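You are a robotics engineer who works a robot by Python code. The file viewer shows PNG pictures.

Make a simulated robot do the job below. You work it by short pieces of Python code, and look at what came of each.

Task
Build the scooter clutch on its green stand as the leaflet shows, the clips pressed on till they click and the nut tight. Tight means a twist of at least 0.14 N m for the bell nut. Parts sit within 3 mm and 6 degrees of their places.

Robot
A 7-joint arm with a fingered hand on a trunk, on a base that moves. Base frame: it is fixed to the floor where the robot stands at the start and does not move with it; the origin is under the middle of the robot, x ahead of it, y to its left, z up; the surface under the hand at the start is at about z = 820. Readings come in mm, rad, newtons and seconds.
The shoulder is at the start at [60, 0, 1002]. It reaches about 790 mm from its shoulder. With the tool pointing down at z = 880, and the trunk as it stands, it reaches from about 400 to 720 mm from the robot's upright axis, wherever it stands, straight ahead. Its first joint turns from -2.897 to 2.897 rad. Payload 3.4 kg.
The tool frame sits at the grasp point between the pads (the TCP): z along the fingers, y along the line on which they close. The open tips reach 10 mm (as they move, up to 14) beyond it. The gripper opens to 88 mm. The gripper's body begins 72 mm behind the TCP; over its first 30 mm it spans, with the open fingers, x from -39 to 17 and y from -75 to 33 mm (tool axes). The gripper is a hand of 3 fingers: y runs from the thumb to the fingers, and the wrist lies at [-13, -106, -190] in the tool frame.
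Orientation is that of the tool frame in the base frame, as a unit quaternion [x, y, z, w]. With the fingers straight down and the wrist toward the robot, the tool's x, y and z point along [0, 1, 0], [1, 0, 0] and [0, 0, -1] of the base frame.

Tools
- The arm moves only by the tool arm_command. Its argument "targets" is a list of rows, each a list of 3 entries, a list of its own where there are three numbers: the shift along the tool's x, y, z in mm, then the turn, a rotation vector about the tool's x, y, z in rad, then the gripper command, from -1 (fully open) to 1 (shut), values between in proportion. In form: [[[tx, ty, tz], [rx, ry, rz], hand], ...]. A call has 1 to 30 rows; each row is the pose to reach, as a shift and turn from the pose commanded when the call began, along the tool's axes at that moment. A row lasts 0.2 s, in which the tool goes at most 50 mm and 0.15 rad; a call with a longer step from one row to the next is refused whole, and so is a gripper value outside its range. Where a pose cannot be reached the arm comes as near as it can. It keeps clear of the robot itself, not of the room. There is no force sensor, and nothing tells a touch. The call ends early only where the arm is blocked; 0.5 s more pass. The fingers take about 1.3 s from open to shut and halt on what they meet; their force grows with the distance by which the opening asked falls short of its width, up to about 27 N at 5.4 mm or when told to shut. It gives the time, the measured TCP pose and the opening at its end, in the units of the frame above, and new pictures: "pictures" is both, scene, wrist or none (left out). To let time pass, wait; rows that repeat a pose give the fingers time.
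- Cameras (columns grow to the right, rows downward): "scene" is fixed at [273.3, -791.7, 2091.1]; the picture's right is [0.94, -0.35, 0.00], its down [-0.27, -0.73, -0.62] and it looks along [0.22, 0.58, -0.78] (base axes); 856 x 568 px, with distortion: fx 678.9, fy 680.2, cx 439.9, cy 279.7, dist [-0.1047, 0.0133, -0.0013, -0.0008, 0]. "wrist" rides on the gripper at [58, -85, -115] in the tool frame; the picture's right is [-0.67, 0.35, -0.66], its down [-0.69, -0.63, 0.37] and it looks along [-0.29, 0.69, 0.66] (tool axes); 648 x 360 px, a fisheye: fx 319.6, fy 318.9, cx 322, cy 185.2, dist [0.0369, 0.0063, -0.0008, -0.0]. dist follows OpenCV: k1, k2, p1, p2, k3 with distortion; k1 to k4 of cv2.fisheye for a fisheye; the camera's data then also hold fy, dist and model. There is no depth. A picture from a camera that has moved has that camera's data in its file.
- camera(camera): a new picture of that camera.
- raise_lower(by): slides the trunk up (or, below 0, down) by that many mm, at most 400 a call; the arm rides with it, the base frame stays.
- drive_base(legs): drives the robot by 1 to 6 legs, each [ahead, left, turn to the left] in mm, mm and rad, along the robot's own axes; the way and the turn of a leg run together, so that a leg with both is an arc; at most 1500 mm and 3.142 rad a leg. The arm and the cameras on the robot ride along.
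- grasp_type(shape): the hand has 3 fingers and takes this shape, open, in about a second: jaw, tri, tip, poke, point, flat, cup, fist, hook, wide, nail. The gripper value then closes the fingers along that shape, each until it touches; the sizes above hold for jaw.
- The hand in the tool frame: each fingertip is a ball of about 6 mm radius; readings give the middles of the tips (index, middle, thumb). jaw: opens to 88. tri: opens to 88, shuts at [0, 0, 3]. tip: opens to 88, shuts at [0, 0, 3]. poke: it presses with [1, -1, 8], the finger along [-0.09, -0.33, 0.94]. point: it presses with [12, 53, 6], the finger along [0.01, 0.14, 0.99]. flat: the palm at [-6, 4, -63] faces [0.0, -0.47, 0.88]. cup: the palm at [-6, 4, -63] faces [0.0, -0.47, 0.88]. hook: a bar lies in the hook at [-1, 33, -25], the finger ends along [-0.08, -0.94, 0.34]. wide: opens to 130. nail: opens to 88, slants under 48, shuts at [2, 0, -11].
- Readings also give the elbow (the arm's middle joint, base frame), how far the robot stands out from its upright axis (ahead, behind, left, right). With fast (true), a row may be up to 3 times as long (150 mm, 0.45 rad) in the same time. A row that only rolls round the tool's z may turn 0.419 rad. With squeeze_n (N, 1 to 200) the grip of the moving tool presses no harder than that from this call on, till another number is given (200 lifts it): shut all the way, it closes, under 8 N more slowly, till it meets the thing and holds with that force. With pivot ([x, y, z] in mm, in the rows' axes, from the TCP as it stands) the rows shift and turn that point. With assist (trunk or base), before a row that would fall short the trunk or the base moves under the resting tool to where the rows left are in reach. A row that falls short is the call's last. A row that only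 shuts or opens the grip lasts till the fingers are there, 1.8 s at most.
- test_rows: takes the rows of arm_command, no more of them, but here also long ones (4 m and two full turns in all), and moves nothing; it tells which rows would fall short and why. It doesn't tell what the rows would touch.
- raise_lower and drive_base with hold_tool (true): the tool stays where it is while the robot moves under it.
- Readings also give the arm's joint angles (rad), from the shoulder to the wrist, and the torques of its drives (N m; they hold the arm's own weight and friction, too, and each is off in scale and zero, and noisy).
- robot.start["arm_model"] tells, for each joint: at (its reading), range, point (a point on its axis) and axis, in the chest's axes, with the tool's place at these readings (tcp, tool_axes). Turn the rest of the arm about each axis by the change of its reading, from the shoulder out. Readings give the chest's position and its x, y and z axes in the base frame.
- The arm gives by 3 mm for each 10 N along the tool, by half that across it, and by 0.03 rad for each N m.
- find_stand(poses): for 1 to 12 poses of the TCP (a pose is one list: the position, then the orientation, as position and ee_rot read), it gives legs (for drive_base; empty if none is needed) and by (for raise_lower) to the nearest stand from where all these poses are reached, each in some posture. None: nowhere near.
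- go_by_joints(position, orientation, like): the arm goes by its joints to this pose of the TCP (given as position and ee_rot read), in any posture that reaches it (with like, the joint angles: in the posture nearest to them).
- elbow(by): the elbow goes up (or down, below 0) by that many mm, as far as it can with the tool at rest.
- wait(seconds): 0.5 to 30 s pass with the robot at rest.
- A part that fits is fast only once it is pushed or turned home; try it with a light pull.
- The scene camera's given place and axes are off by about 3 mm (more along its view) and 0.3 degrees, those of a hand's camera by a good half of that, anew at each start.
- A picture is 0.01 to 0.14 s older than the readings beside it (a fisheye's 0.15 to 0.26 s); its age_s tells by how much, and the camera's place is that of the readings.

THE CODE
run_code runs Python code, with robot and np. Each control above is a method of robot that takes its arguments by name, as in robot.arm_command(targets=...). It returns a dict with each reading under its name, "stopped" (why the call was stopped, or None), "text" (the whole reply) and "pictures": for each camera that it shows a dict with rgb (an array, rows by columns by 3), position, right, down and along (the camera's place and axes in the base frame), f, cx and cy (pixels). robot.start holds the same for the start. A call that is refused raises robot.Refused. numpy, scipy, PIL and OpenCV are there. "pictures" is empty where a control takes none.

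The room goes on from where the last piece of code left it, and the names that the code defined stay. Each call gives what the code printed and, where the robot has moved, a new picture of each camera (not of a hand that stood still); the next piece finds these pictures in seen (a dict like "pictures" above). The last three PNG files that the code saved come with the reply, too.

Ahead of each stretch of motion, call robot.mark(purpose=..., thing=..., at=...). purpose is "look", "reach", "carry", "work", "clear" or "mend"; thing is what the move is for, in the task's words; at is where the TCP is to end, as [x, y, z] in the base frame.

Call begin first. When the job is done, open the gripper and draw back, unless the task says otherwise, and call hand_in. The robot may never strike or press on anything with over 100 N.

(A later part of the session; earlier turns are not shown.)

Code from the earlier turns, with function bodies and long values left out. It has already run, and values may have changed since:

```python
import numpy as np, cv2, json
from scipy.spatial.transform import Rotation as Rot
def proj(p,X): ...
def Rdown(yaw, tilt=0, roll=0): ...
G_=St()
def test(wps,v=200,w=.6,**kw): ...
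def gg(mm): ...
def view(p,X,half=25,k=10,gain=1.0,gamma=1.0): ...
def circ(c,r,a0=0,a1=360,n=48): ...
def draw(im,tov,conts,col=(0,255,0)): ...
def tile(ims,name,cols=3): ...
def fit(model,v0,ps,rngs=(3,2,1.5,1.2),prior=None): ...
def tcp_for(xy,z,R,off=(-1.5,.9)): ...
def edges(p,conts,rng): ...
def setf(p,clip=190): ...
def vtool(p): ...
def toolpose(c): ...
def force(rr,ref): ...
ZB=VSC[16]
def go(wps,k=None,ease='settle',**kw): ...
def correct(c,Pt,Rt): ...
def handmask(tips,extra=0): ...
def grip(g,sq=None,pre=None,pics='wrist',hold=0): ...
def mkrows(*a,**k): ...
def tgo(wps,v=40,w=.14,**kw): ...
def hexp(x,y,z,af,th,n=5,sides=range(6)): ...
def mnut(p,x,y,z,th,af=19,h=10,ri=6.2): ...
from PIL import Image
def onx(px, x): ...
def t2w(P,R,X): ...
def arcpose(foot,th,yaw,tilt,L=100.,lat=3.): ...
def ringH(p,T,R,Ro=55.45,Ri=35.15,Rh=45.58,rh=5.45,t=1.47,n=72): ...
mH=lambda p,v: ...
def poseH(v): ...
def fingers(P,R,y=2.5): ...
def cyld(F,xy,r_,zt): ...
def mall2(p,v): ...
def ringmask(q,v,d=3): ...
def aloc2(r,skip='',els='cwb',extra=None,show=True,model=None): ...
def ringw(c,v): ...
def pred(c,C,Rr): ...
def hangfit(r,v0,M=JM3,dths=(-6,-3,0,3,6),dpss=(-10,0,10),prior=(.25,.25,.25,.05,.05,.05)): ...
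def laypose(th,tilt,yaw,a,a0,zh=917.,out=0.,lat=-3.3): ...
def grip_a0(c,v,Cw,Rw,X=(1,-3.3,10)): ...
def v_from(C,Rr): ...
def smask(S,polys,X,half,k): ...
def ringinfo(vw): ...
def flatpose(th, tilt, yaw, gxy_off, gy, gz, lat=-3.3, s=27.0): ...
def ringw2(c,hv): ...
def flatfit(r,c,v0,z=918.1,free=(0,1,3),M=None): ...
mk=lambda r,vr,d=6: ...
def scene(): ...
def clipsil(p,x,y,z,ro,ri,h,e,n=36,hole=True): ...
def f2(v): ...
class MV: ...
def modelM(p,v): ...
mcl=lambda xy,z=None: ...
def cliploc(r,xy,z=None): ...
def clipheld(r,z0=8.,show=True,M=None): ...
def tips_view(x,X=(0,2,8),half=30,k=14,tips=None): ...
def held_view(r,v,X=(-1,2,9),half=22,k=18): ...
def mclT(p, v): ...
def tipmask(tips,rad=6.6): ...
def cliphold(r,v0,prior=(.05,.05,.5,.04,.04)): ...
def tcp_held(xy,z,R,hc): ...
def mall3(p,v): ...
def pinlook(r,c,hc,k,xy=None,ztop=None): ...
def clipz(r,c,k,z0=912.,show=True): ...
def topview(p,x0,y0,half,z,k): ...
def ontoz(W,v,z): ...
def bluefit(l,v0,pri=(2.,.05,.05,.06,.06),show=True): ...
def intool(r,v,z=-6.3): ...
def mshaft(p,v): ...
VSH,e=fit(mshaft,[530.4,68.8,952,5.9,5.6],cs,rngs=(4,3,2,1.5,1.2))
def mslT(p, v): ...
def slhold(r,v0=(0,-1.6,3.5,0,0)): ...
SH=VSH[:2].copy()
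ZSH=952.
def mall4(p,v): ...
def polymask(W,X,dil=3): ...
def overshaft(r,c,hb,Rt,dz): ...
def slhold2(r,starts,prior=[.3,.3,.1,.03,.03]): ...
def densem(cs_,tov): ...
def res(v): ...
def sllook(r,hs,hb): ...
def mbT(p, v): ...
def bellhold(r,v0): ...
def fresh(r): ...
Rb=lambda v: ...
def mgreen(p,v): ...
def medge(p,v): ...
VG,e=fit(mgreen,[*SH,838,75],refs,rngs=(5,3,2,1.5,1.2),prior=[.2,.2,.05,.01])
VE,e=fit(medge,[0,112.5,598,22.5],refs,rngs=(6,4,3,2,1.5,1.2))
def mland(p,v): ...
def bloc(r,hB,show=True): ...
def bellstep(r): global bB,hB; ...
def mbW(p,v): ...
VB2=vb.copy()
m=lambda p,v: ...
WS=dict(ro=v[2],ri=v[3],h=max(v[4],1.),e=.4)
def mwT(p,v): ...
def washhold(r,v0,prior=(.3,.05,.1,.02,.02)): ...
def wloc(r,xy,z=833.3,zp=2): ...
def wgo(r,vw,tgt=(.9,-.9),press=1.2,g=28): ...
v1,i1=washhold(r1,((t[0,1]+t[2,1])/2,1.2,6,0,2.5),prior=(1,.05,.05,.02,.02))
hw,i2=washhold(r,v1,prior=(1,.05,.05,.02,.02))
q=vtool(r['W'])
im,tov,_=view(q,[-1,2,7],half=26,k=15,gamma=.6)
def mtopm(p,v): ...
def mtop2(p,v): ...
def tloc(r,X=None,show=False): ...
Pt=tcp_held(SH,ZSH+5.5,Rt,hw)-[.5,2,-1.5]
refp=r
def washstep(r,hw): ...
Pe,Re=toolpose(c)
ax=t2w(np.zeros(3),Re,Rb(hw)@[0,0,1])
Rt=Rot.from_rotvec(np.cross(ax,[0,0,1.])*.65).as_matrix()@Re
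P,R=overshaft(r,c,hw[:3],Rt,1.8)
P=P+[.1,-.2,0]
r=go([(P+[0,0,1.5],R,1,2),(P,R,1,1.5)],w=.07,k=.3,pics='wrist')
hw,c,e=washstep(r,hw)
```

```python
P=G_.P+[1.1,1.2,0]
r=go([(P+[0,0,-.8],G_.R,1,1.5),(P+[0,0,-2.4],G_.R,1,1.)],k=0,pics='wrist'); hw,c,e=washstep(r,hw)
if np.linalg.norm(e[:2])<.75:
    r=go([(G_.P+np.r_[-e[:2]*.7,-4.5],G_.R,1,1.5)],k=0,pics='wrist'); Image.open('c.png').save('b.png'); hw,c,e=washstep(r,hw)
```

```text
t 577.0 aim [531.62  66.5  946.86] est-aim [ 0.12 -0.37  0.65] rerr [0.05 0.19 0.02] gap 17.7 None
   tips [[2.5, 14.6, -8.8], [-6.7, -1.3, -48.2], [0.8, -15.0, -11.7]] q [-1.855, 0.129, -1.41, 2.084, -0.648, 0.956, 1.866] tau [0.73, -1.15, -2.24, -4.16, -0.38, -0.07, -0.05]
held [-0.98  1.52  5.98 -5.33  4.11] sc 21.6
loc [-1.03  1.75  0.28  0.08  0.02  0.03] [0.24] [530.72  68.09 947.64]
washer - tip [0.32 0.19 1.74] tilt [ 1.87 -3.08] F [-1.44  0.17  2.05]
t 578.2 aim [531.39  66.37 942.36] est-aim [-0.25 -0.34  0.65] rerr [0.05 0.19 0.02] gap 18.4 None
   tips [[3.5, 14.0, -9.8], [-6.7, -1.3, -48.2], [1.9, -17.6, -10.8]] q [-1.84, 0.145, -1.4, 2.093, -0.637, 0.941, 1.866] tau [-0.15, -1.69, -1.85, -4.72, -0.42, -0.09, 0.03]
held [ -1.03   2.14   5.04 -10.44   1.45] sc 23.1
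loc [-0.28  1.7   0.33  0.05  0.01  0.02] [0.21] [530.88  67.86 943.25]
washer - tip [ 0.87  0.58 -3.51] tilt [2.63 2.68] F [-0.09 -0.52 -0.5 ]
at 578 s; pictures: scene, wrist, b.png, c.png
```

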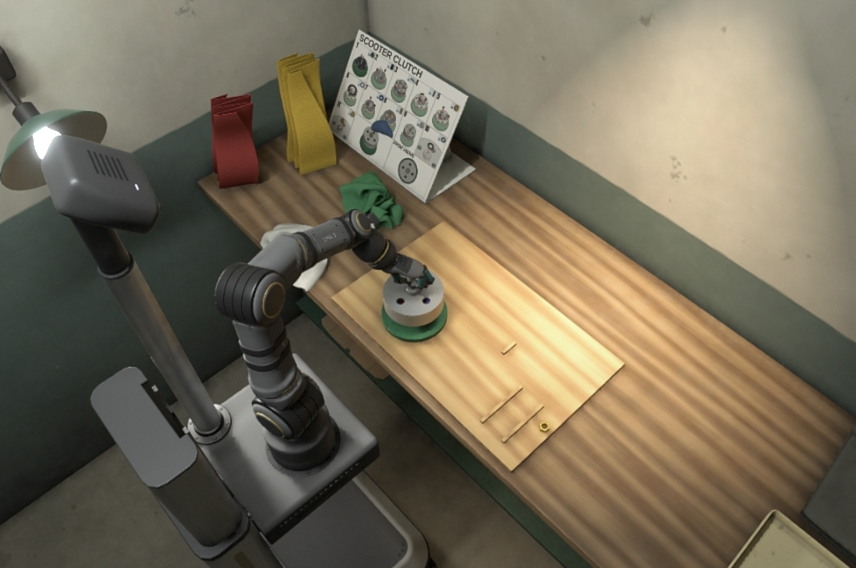

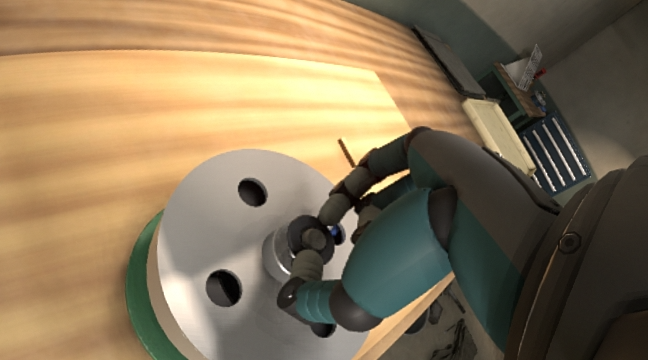

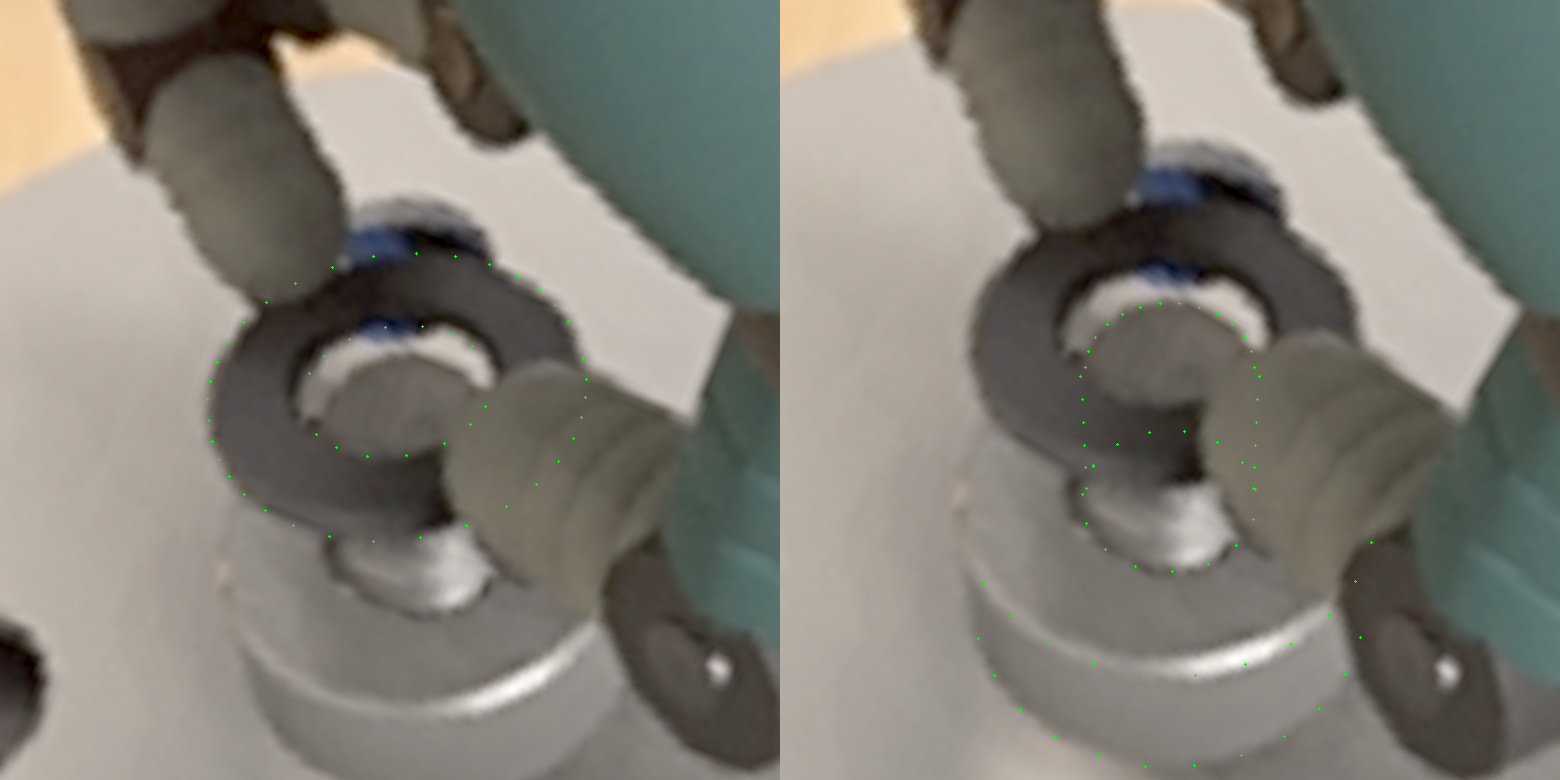

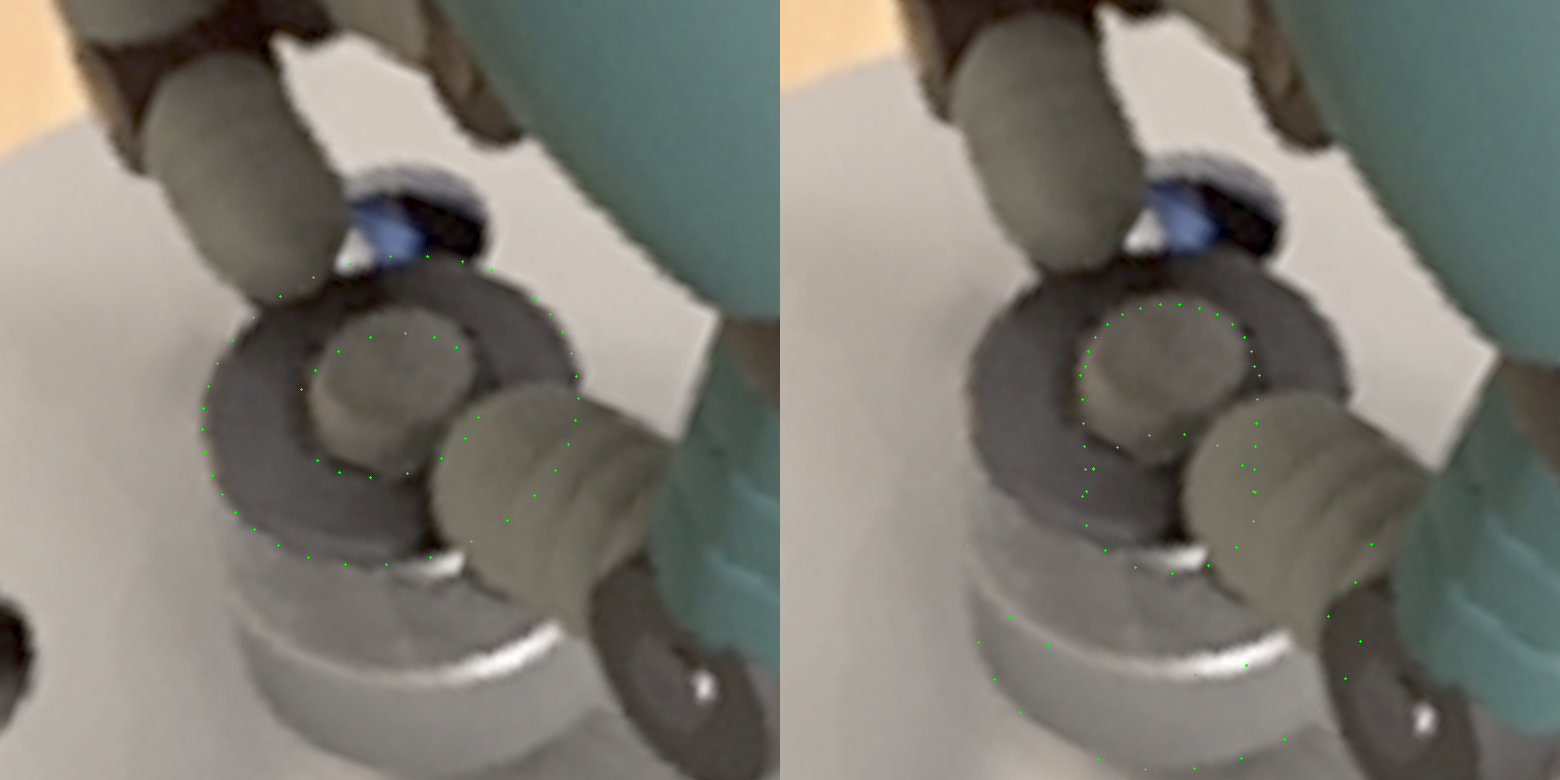

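```python
P=G_.P+[-.6,-.4,-10.3]
r=go([(P,G_.R,1,3)],k=0,pics=None,ease=False)
robot.mark(purpose='clear',thing='washer',at=(G_.P+[0,0,30]).round(1).tolist())
r=go([(G_.P+[0,0,.2],G_.R,gg(30),.2),(G_.P+[0,0,8],G_.R,gg(32),6),(G_.P+[0,0,30],Rdown(-35,1),gg(34),14)],k=.4,pics='wrist',squeeze_n=200)
c=tloc(r); c['mask']=handmask(r['fingertips'],1)
m=lambda p,v: [x for x in clipsil(p,v[0],v[1],v[2],hole=False,**WS)]
v,e=fit(m,[*SH,937],[c],rngs=(3,2,1.5,1.2),prior=[1,1,.01]); print('washer',v,e)
im,tov,_=view(c,np.r_[SH,940],half=26,k=15,gamma=.6); im0=im.copy(); draw(im,tov,m(c,v)); tile([im0,im],'c.png',2)
```

```text
t 579.3 aim [530.79  65.97 932.06] est-aim [-0.29  0.23  1.04] rerr [0.1  0.09 0.02] gap 18.8 None
   tips [[2.8, 15.2, -10.5], [-6.7, -1.3, -48.2], [3.0, -17.3, -12.3]] q [-1.791, 0.19, -1.36, 2.108, -0.602, 0.895, 1.861] tau [-0.21, -2.12, -1.04, -3.69, 0.04, -0.16, -0.08]
t 581.2 aim [530.79  65.97 962.06] est-aim [ 0.31 -0.29 -0.24] rerr [ 0.13 -0.06 -0.07] gap 33.0 None
   tips [[1.0, 22.9, -10.1], [-6.8, -2.8, -39.8], [0.6, -22.8, -11.5]] q [-1.693, 0.227, -1.292, 1.967, -0.504, 1.063, 1.667] tau [-0.13, -3.02, -2.0, -4.84, -0.28, 0.0, -0.03]
loc [-0.21  1.89 -0.66  0.16  0.09 -0.03] [0.21] [530.66  67.87 960.82]
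washer [529.78  70.87 940.62] 0.1725087655964836
at 581 s; pictures: scene, wrist, c.png
```

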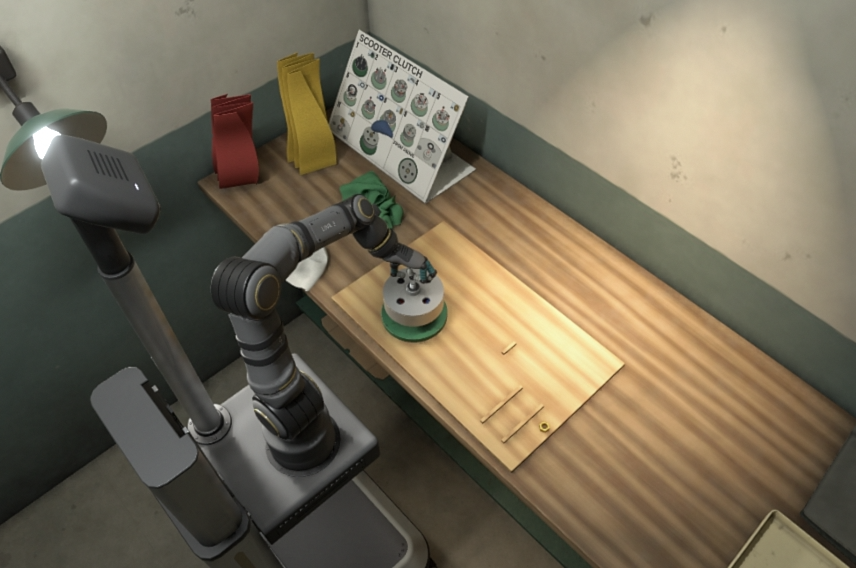

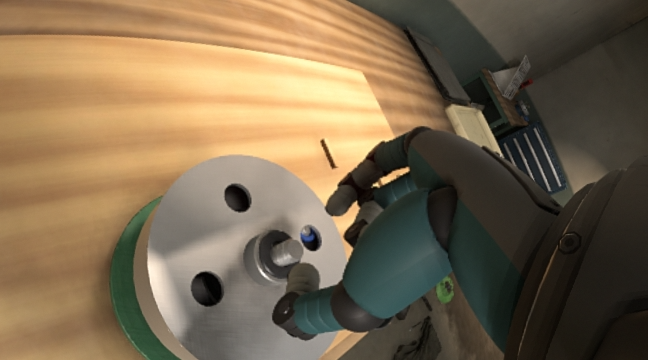

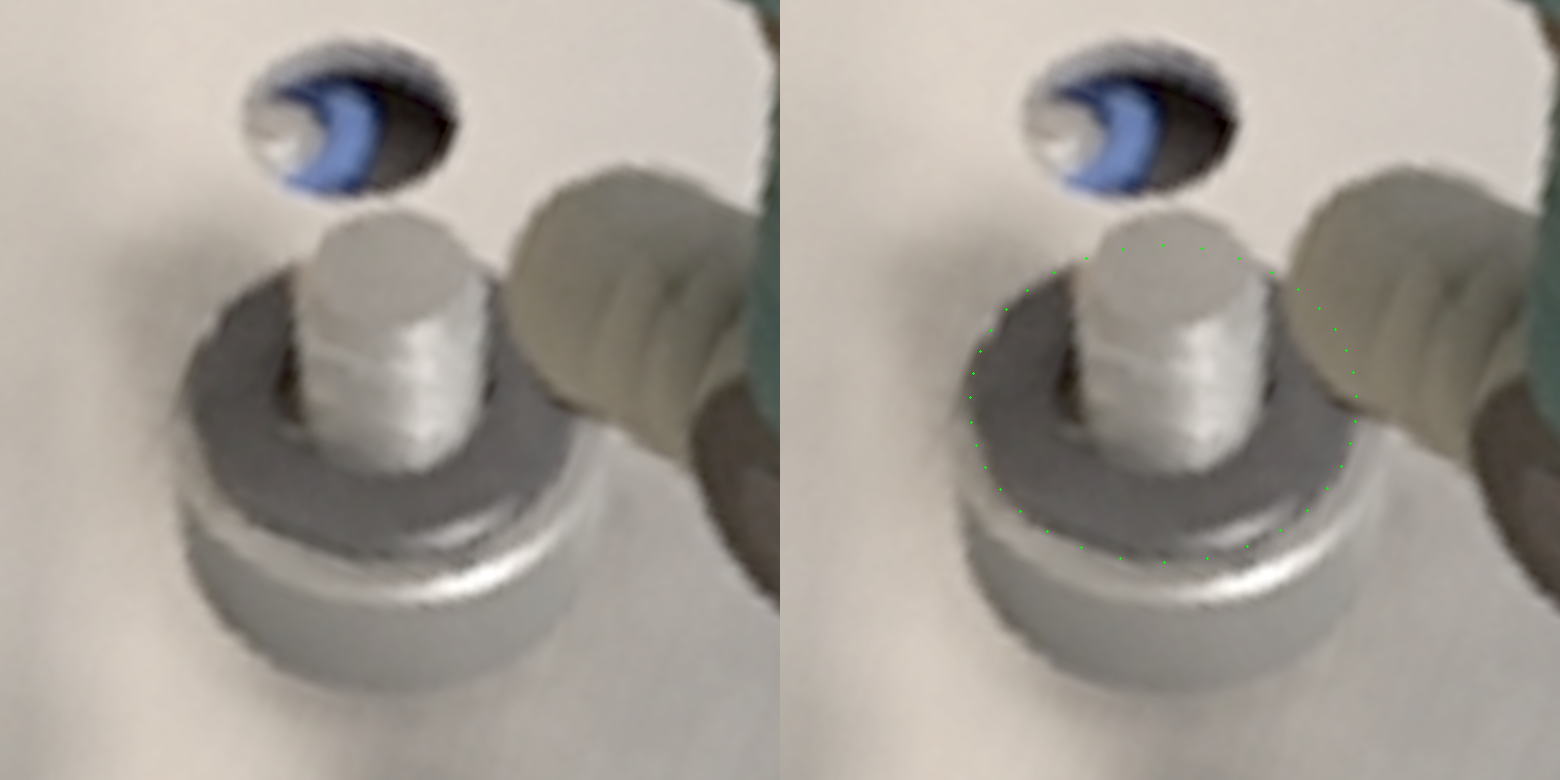

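```python
def turnwps(y0,y1,z,g,step=20,off=(-1.8,-1.2),dz=0):
    ys=np.linspace(y0,y1,int(abs(y1-y0)/step+.999)+1)[1:]
    return [(tcp_for(SH,z+dz*(i+1)/len(ys),Rdown(y),off=off),Rdown(y),g) for i,y in enumerate(ys)]
pre=[([620,-60,955],Rdown(-25),0),([686,-288,860],Rdown(-10),0),([686,-288,842],Rdown(-10),0),([670,-220,900],Rdown(-10),0),([590,-30,965],Rdown(0),0)]
for y0 in(50,40,30,20):
    t=test(pre+[(tcp_for(SH,962,Rdown(y0)),Rdown(y0),0)],v=60,w=.2); print(y0,t[:250].replace('\n',' | '))
for y1 in(-100,-130,-160,-190):
    t=test([(tcp_for(SH,962,Rdown(-35)),Rdown(-35),0)]+turnwps(-35,y1,955,0),v=60,w=.36); print(y1,t[:250].replace('\n',' | '))
```

```text
50 every row is in reach | fingertips at the last pose, as now bent (base frame): [[543.0, 88.0, 972.0], [532.0, 62.0, 1002.0], [513.0, 52.0, 973.0]]
40 every row is in reach | fingertips at the last pose, as now bent (base frame): [[546.0, 85.0, 972.0], [531.0, 62.0, 1002.0], [511.0, 56.0, 973.0]]
30 every row is in reach | fingertips at the last pose, as now bent (base frame): [[548.0, 82.0, 972.0], [530.0, 62.0, 1002.0], [509.0, 59.0, 973.0]]
20 every row is in reach | fingertips at the last pose, as now bent (base frame): [[550.0, 79.0, 972.0], [529.0, 63.0, 1002.0], [507.0, 63.0, 973.0]]
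-100 every row is in reach | fingertips at the last pose, as now bent (base frame): [[529.0, 45.0, 965.0], [526.0, 72.0, 995.0], [537.0, 90.0, 966.0]]
-130 every row is in reach | fingertips at the last pose, as now bent (base frame): [[517.0, 49.0, 965.0], [528.0, 74.0, 995.0], [547.0, 84.0, 966.0]]
-160 would fall short: row 7 (row 7: joint 6, 7 at its end (1 is at the shoulder); short by 1.0 mm and 0.087 rad; another posture of the arm reaches the last pose; with assist the robot looks for a place from which the rows are in reach) | fingertips at the
-190 would fall short: row 7, 8 (row 7: joint 6, 7 at its end (1 is at the shoulder); short by 1.0 mm and 0.279 rad; another posture of the arm reaches the last pose; with assist the robot looks for a place from which the rows are in reach) | fingertips at 
at 581 s; pictures: scene, wrist
```

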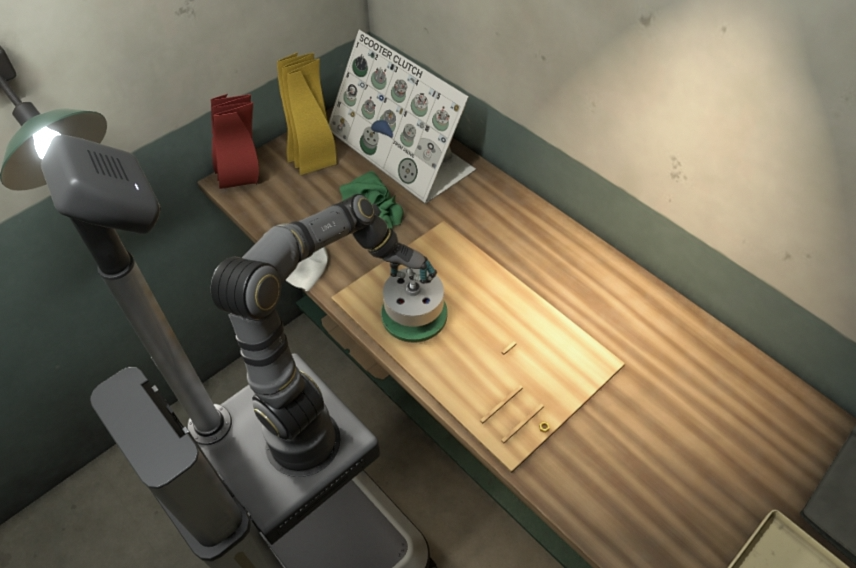

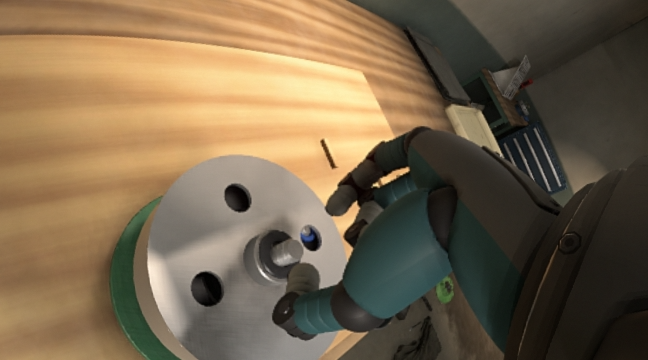

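```python
Rt=Rdown(-10); Pn=tcp_for((684.6,-289),842.2,Rt,off=(-1.8,-.5))
robot.mark(purpose='reach',thing='brass nut',at=Pn.round(1).tolist())
r=tgo([(G_.P+[40,-45,3],Rdown(-30),gg(40)),([640,-130,940],Rdown(-18),gg(60)),(Pn+[-5,15,45],Rt,gg(75)),(Pn+[0,0,22],Rt,gg(80),15)],v=42); rn=r
rj=robot.grasp_type(shape='jaw'); G_.g=-1; G_.last=rj; print(rj['fingertips'],rj['position'])
W=r['W']; im,tov,_=view(W,[684.6,-289,838],half=30,k=14,gamma=.8); W['th0']=20; draw(im,tov,mnut(W,684.6,-289,ZB,20)); Image.fromarray(im).save('c.png')
```

```text
t 584.8 aim [ 685.4  -287.31  864.2 ] est-aim [-0.16  1.1  -0.66] rerr [0.26 0.22 0.18] gap 80.1 None
   tips [[-0.3, 45.5, 3.7], [-6.8, -2.8, -39.8], [0.1, -47.2, 1.4]] q [-1.433, -0.764, -1.934, 1.918, -1.333, 0.531, 0.791] tau [-0.19, 9.93, 6.09, -3.31, -0.07, -0.27, 0.01]
[[4.9, 47.5, 2.1], [-8.7, 43.1, 4.0], [0.4, -50.8, 1.0]] [685.6, -287.6, 864.4]
at 586 s; pictures: scene, wrist, c.png
```

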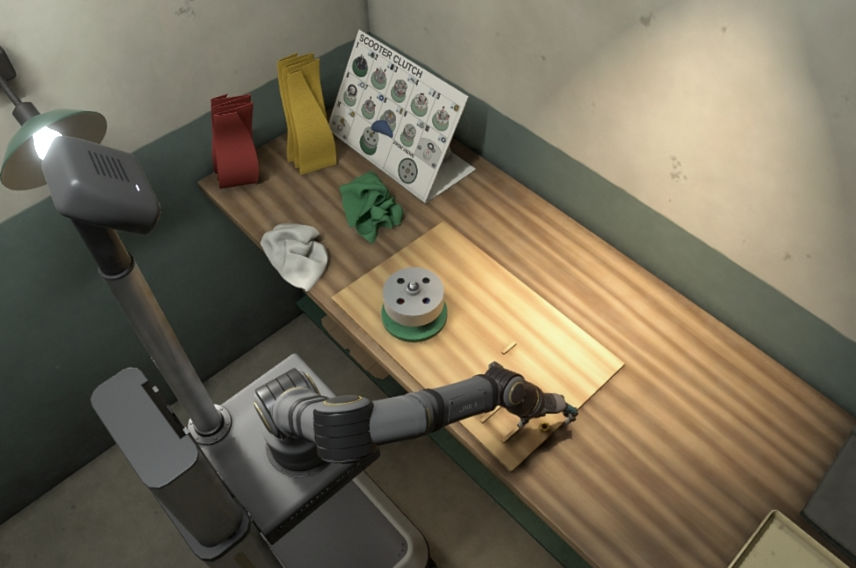

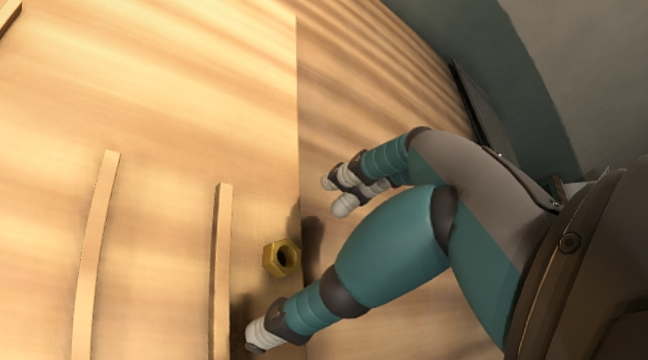

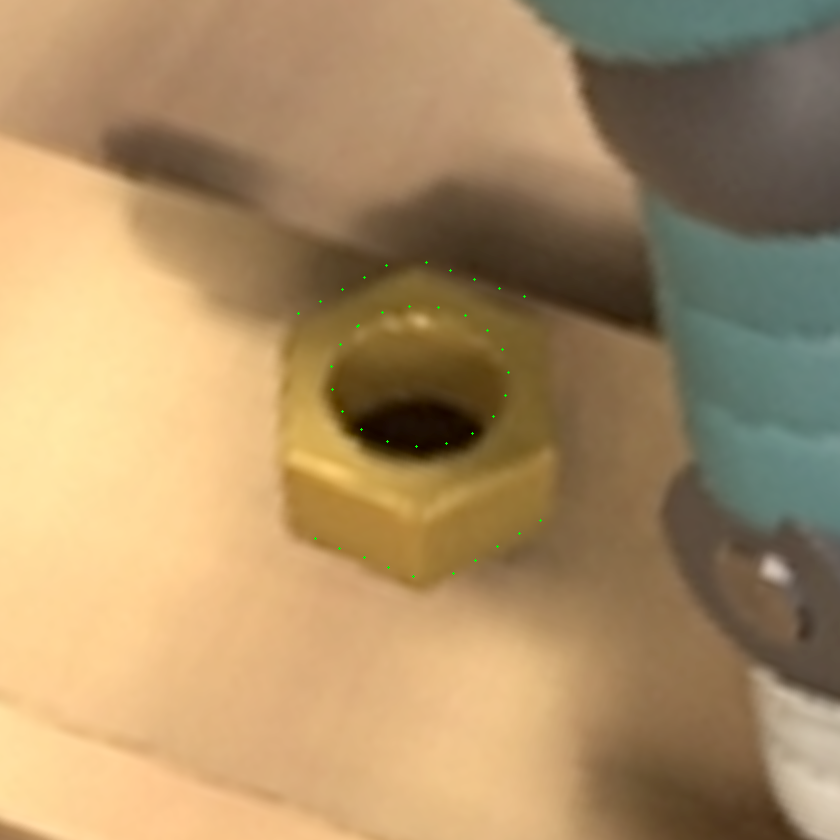

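```python
def nutm(p,x,y,z,th,af=19,h=9.5,ri=6.3,parts='all'):
    """outline of a hex nut: near bottom edges, far top edges, side edges, bore; th0 in p fixes which sides are used"""
    az=np.degrees(np.arctan2(p['position'][1]-y,p['position'][0]-x)); th0=p.get('th0',th); az0=p.setdefault('az0',az)
    cs_=[np.cos(np.radians(th0+60*k+30-az0)) for k in range(6)]
    fr=[k for k in range(6) if cs_[k]>.3]; bk=[k for k in range(6) if cs_[k]<-.1]
    out=hexp(x,y,z+.15,af-.3,th,6,fr)+hexp(x,y,z+h-.15,af-.3,th,6,bk)+[circ((x,y,z+h),ri,az0-80,az0+80,12)]
    lat=[np.sin(np.radians(th0+60*k-az0)) for k in range(6)]
    for k in(int(np.argmax(lat)),int(np.argmin(lat))):
        a=np.radians(th+60*k); Rr=af/np.sqrt(3)-.1; out.append(np.array([[x+Rr*np.cos(a),y+Rr*np.sin(a),zz] for zz in np.linspace(z+1.5,z+h-1.5,5)]))
    return out
W['mask']=handmask(rn['fingertips'],2); W.pop('az0',None); W['th0']=22
m=lambda p,v: nutm(p,v[0],v[1],ZB,v[2],v[3],v[4],v[5])
vn,e=fit(m,[684.4,-288.3,22,19,9.5,6.3],[W],rngs=(3,2,1.5,1.2)); print(vn,e)
im,tov,_=view(W,[684.6,-289,838],half=22,k=16,gamma=.8); draw(im,tov,m(W,vn))
yaw=vn[2]-30; Rt=Rdown(yaw); Pn=tcp_for(vn[:2],842.5,Rt,off=(-1.6,-.5)); P,R=correct(W,Pn,Rt); print(yaw,P-G_.P)
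r=go([(P+[0,0,14],R,gg(45),3),(P+[0,0,5],R,gg(30),4),(P,R,gg(28),2)],k=.3,pics='wrist')
W=r['W']; W['mask']=handmask(r['fingertips'],1); W['th0']=vn[2]; setf(W,255)
m2=lambda p,v: nutm(p,v[0],v[1],v[3],v[2],*vn[3:6])
v2,e=fit(m2,[*vn[:3],ZB],[W],rngs=(4,3,2,1.5,1.2),prior=[.01,.01,.05,1]); Pe,Re=toolpose(W); print(v2,e,'in tool',Re.T@(v2[[0,1,3]]-Pe),force(r,rn))
im2,tov,_=view(W,[684.6,-289,838],half=22,k=16,gamma=.8); draw(im2,tov,m2(W,v2)); tile([im,im2],'c.png',2)
```

```text
[ 684.22 -288.26   15.89   19.38    9.92    6.31] 0.12634266524675572
-14.106432138502363 [ -0.15  -0.61 -21.04]
t 590.1 aim [ 685.15 -287.16  842.7 ] est-aim [ 1.   -0.65 -0.38] rerr [-0.06 -0.28 -0.07] gap 29.0 None
   tips [[5.2, 19.6, 2.8], [-8.7, 19.5, 2.9], [-0.3, -20.0, 2.3]] q [-1.515, -0.74, -2.042, 1.941, -1.473, 0.489, 1.019] tau [-0.28, 10.17, 5.43, -3.44, -0.11, -0.24, 0.0]
[ 685.82 -289.19   12.94  833.11] 0.034239265405919664 in tool [-1.43 -0.02  9.2 ] [-1.23  0.62  1.61]
at 590 s; pictures: scene, wrist, c.png
```

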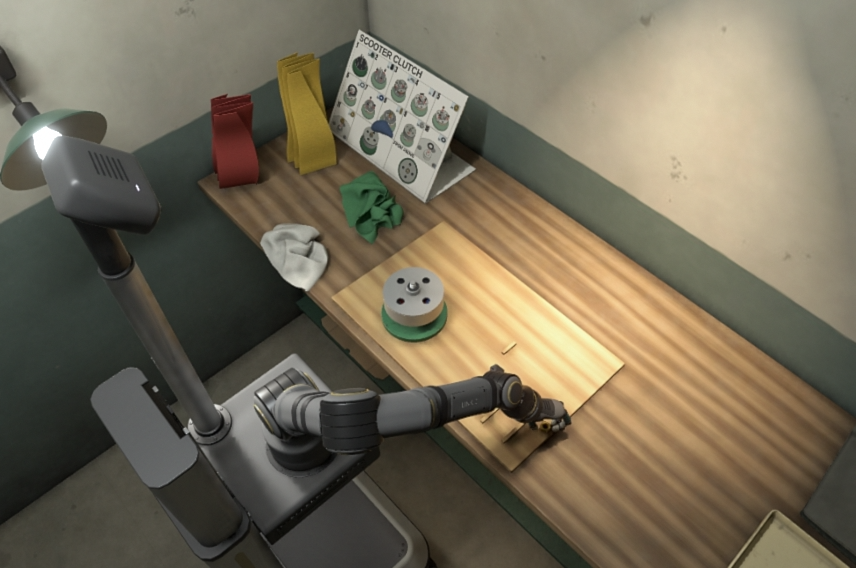

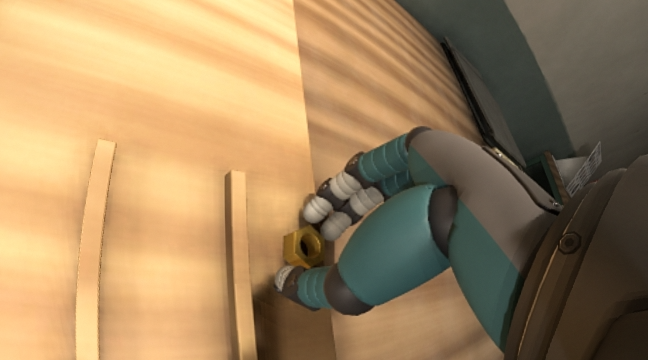

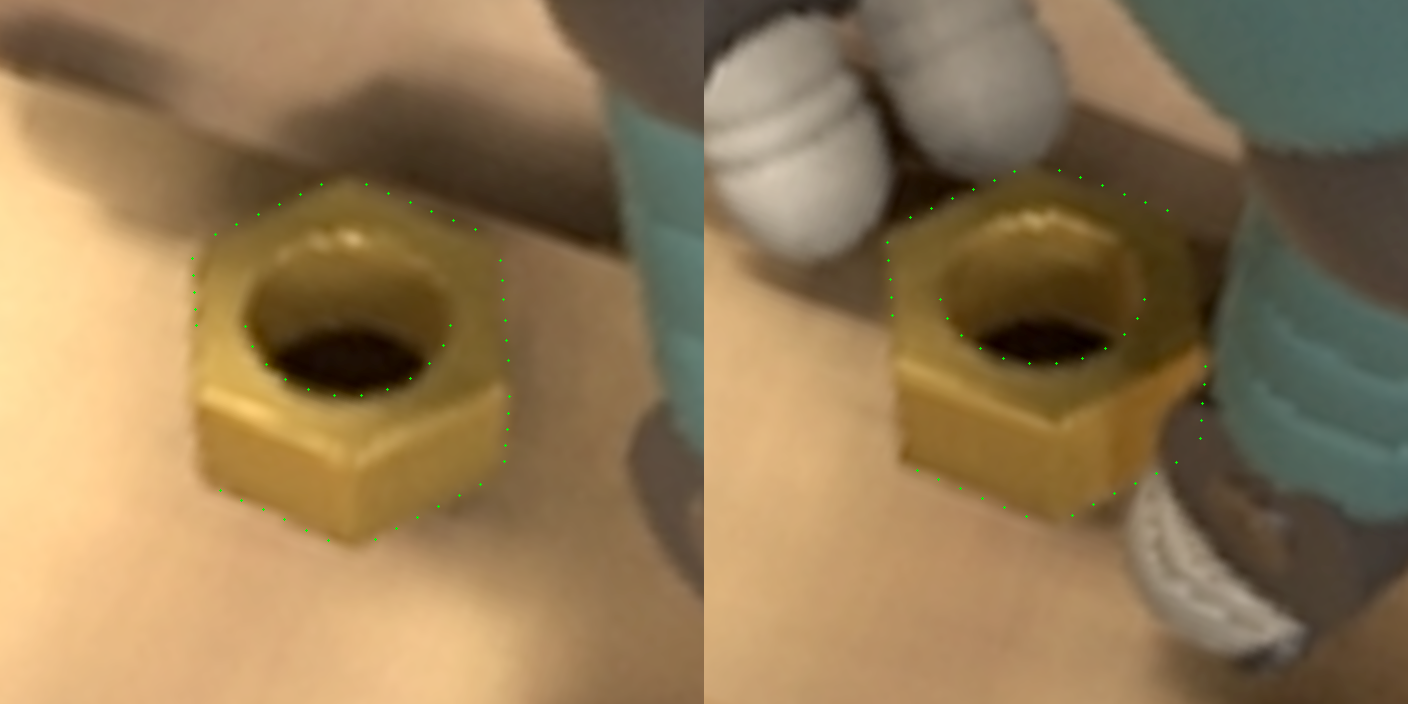

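```python
NUT=dict(af=19.3,h=9.9,ri=6.3)
r1=grip(1,sq=9,pre=[0,0,-.7],hold=1)
robot.mark(purpose='carry',thing='brass nut',at=[530.,69.,961.])
r=go([(G_.P+[0,0,15],G_.R,1,6)],k=.4,pics='wrist')
def mnT(p,v):
    R=Rb(v); C=np.array(v[:3])+[0,0,5]; pl={'position':R.T@(p['position']-C),'th0':p['th0'],'az0':p['az0']}
    return [X@R.T+C for X in nutm(pl,0,0,-5,v[5],**NUT)]
def nuthold(r,v0,prior=(.3,.1,.3,.04,.04,.03)):
    q=vtool(r['W']); q['mask']=handmask(r['fingertips'],0); q['th0']=v0[5]; q['az0']=np.degrees(np.arctan2(q['position'][1],q['position'][0])); best=None
    for d in((0,0,0),(1,0,0),(-1,0,0),(0,1.2,0),(0,-1.2,0),(0,0,1.5),(0,0,-1.5)):
        v,e=fit(mnT,np.array(v0,float)+np.r_[d,0,0,0],[q],rngs=(3,2,1.5,1.2),prior=prior)
        E,N,Wt=edges(q,mnT(q,v),1.5); res=((proj(q,np.vstack(mnT(q,v)))-E)*N).sum(1); sc=(Wt*(abs(res)<.4)).sum()
        if best is None or sc>best[0]: best=(sc,v)
    v=best[1]; print('held',v,'sc %.1f'%best[0]); im,tov,_=view(q,[-1,-1.5,-4],half=24,k=16,gamma=.65); draw(im,tov,mnT(q,v)); return v,im
v1,i1=nuthold(r1,(-1,-1.6,-8.7,0,0,29)); hn,i2=nuthold(r,v1); tile([i1,i2],'c.png',2)
```

```text
t 591.7 gap 15.6 tips [[5.5, 15.1, 3.0], [-9.2, 11.2, 3.1], [-0.4, -14.1, 2.2]] None
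t 593.2 aim [ 685.45 -287.36  856.88] est-aim [ 0.7   0.45 -1.11] rerr [-0.04 -0.2  -0.05] gap 14.1 None
   tips [[4.5, 13.3, 2.9], [-10.3, 10.8, 3.5], [0.7, -12.5, 2.0]] q [-1.487, -0.724, -1.998, 1.939, -1.414, 0.511, 0.969] tau [-0.13, 10.09, 5.75, -3.41, -0.08, -0.25, 0.04]
held [-0.67 -0.03 -8.56  0.58  1.07 32.9 ] sc 10.8
held [-1.19  0.63 -7.45 -1.33 -2.76 32.08] sc 7.7
at 593 s; pictures: scene, wrist, c.png
```

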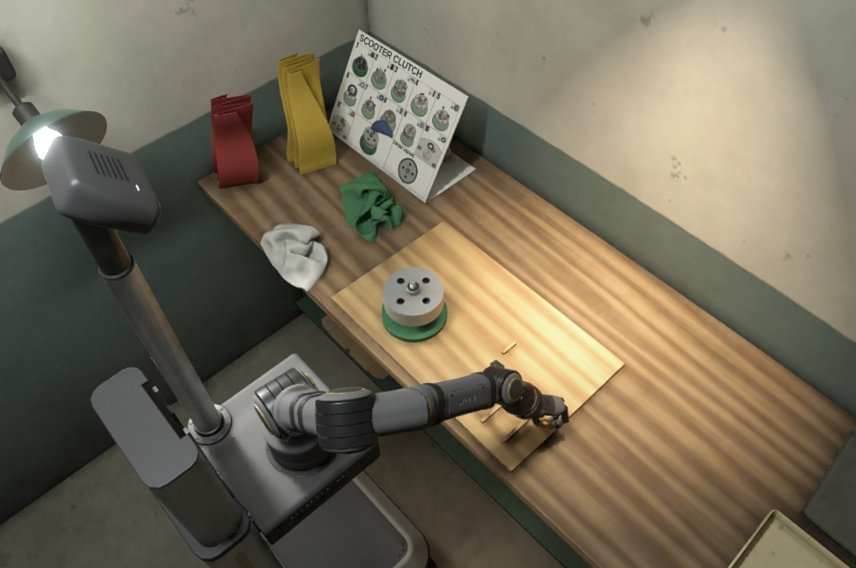

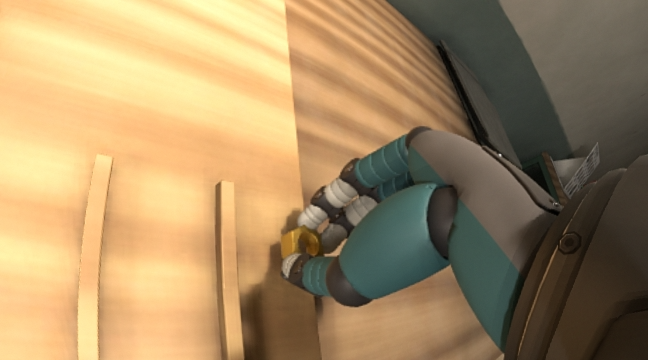

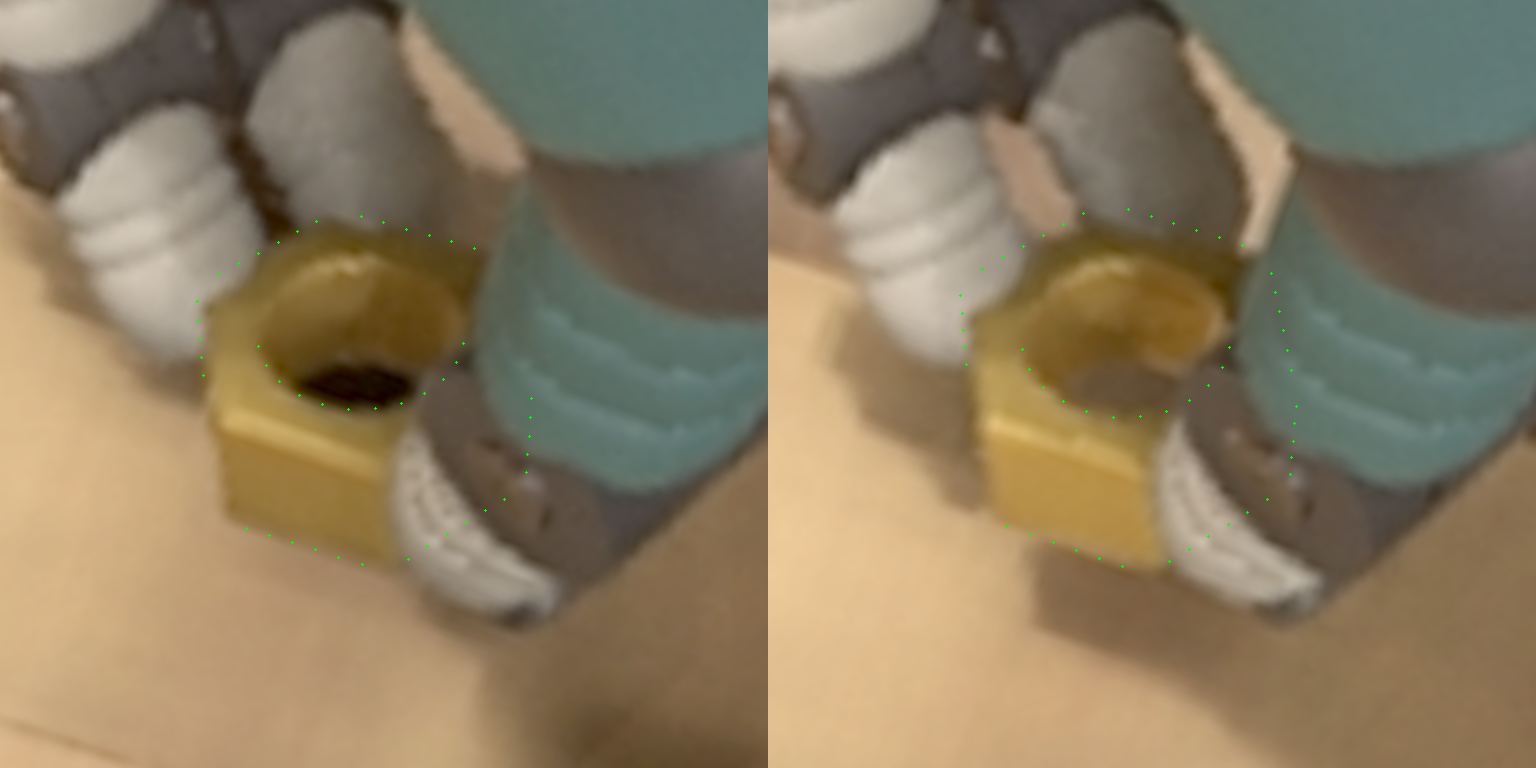

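```python
for y0,y1 in((45,-135),(35,-145),(25,-135),(10,-140),(-5,-125)):
    pre=[(G_.P+[-10,50,35],Rdown(-10),1),([600,-40,965],Rdown((y0-10)/2),1),(tcp_for(SH,966,Rdown(y0)),Rdown(y0),1),(tcp_for(SH,960,Rdown(y0)),Rdown(y0),1)]
    rows,*_=mkrows(pre+turnwps(y0,y1,958,1,step=22),80,.39,False); t=robot.test_rows(targets=rows)['text']; print(y0,y1,len(rows),t[:300].replace('\n',' | '))
    rows,*_=mkrows(pre+turnwps(y0,y1,958,1,step=22)+turnwps(y1,y0,958,1,step=22),100,.45,False); t=robot.test_rows(targets=rows)['text']; print('   and back',len(rows),t[:300].replace('\n',' | '))
```

```text
45 -135 14 every row is in reach | fingertips at the last pose, as now bent (base frame): [[525.0, 54.0, 956.0], [516.0, 66.0, 956.0], [540.0, 76.0, 957.0]]
   and back 19 every row is in reach | fingertips at the last pose, as now bent (base frame): [[536.0, 84.0, 956.0], [545.0, 72.0, 955.0], [521.0, 62.0, 957.0]]
35 -145 14 every row is in reach | fingertips at the last pose, as now bent (base frame): [[523.0, 55.0, 956.0], [516.0, 69.0, 956.0], [541.0, 74.0, 957.0]]
   and back 19 every row is in reach | fingertips at the last pose, as now bent (base frame): [[538.0, 83.0, 956.0], [545.0, 69.0, 955.0], [520.0, 64.0, 957.0]]
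25 -135 13 every row is in reach | fingertips at the last pose, as now bent (base frame): [[525.0, 54.0, 956.0], [516.0, 66.0, 956.0], [540.0, 76.0, 957.0]]
   and back 17 every row is in reach | fingertips at the last pose, as now bent (base frame): [[541.0, 81.0, 956.0], [545.0, 67.0, 955.0], [519.0, 65.0, 957.0]]
10 -140 12 every row is in reach | fingertips at the last pose, as now bent (base frame): [[524.0, 54.0, 956.0], [516.0, 67.0, 956.0], [541.0, 75.0, 957.0]]
   and back 16 every row is in reach | fingertips at the last pose, as now bent (base frame): [[543.0, 78.0, 955.0], [544.0, 63.0, 956.0], [519.0, 69.0, 957.0]]
-5 -125 11 every row is in reach | fingertips at the last pose, as now bent (base frame): [[528.0, 53.0, 956.0], [517.0, 64.0, 956.0], [539.0, 77.0, 957.0]]
   and back 14 every row is in reach | fingertips at the last pose, as now bent (base frame): [[545.0, 74.0, 955.0], [542.0, 60.0, 956.0], [519.0, 72.0, 957.0]]
at 593 s; pictures: scene, wrist
```

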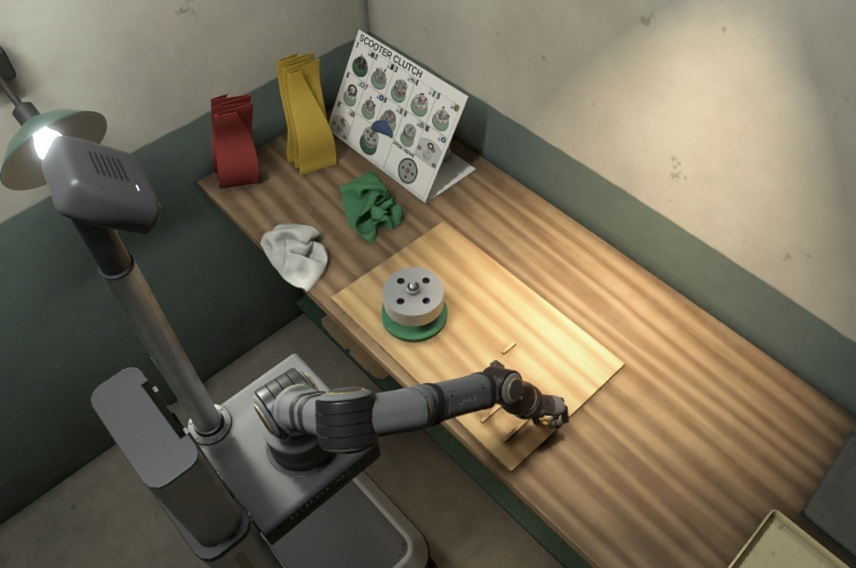

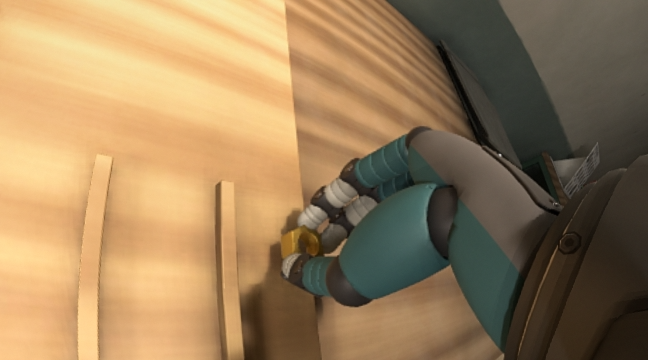

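```python
hn=np.array([-.5,0,-8.4,0,0,33.]); Rt=Rdown(45); Pt=tcp_held(SH,ZSH+5.5,Rt,hn)-[0,1.5,-1]
r=tgo([(G_.P+[-10,50,35],Rdown(-8),1,28),([610,-50,958],Rdown(20),1,36),(Pt+[18,-25,4],Rt,1,32),(Pt,Rt,1,14)],v=36); refp=r
def nutstep(r,hn):
    hn,i2=nuthold(r,hn,prior=(.5,.2,.8,.06,.06,.03)); c=tloc(r,np.vstack(mnT(dict(vtool(r['W']),th0=hn[5],az0=145.),hn))); Pe,Re=toolpose(c)
    e=t2w(Pe,Re,hn[:3])-np.r_[SH,ZSH]; print('nut - tip',e,'tilt',np.degrees(t2w(np.zeros(3),Re,Rb(hn)@[0,0,1])[:2]),'F',force(r,refp))
    im,tov,_=view(c,np.r_[SH,ZSH-1],half=24,k=16,gamma=.65); draw(im,tov,mshaft(c,VSH)[:3]+mbW(c,VB2)[2:4]); tile([i2,im],'c.png',2); return hn,c,e
hn,c,e=nutstep(r,hn)
```

```text
t 596.9 aim [530.34  68.02 966.9 ] est-aim [0.63 1.15 0.71] rerr [ 0.11 -0.04 -0.18] gap 14.5 None
   tips [[4.5, 13.3, 2.9], [-9.2, 10.8, 2.6], [0.7, -12.5, 2.0]] q [-1.604, -0.703, -1.173, 2.204, -0.974, 0.724, 0.515] tau [-0.28, 3.45, 4.94, -4.24, -0.09, -0.33, -0.03]
held [-0.17 -0.38 -9.81 -0.43 -0.17 34.94] sc 7.0
loc [-0.37  0.81 -0.54  0.    0.07  0.1 ] [0.27] [530.43  70.16 966.94]
nut - tip [0.59 0.63 5.12] tilt [-0.37  0.03] F [0. 0. 0.]
at 597 s; pictures: scene, wrist, c.png
```

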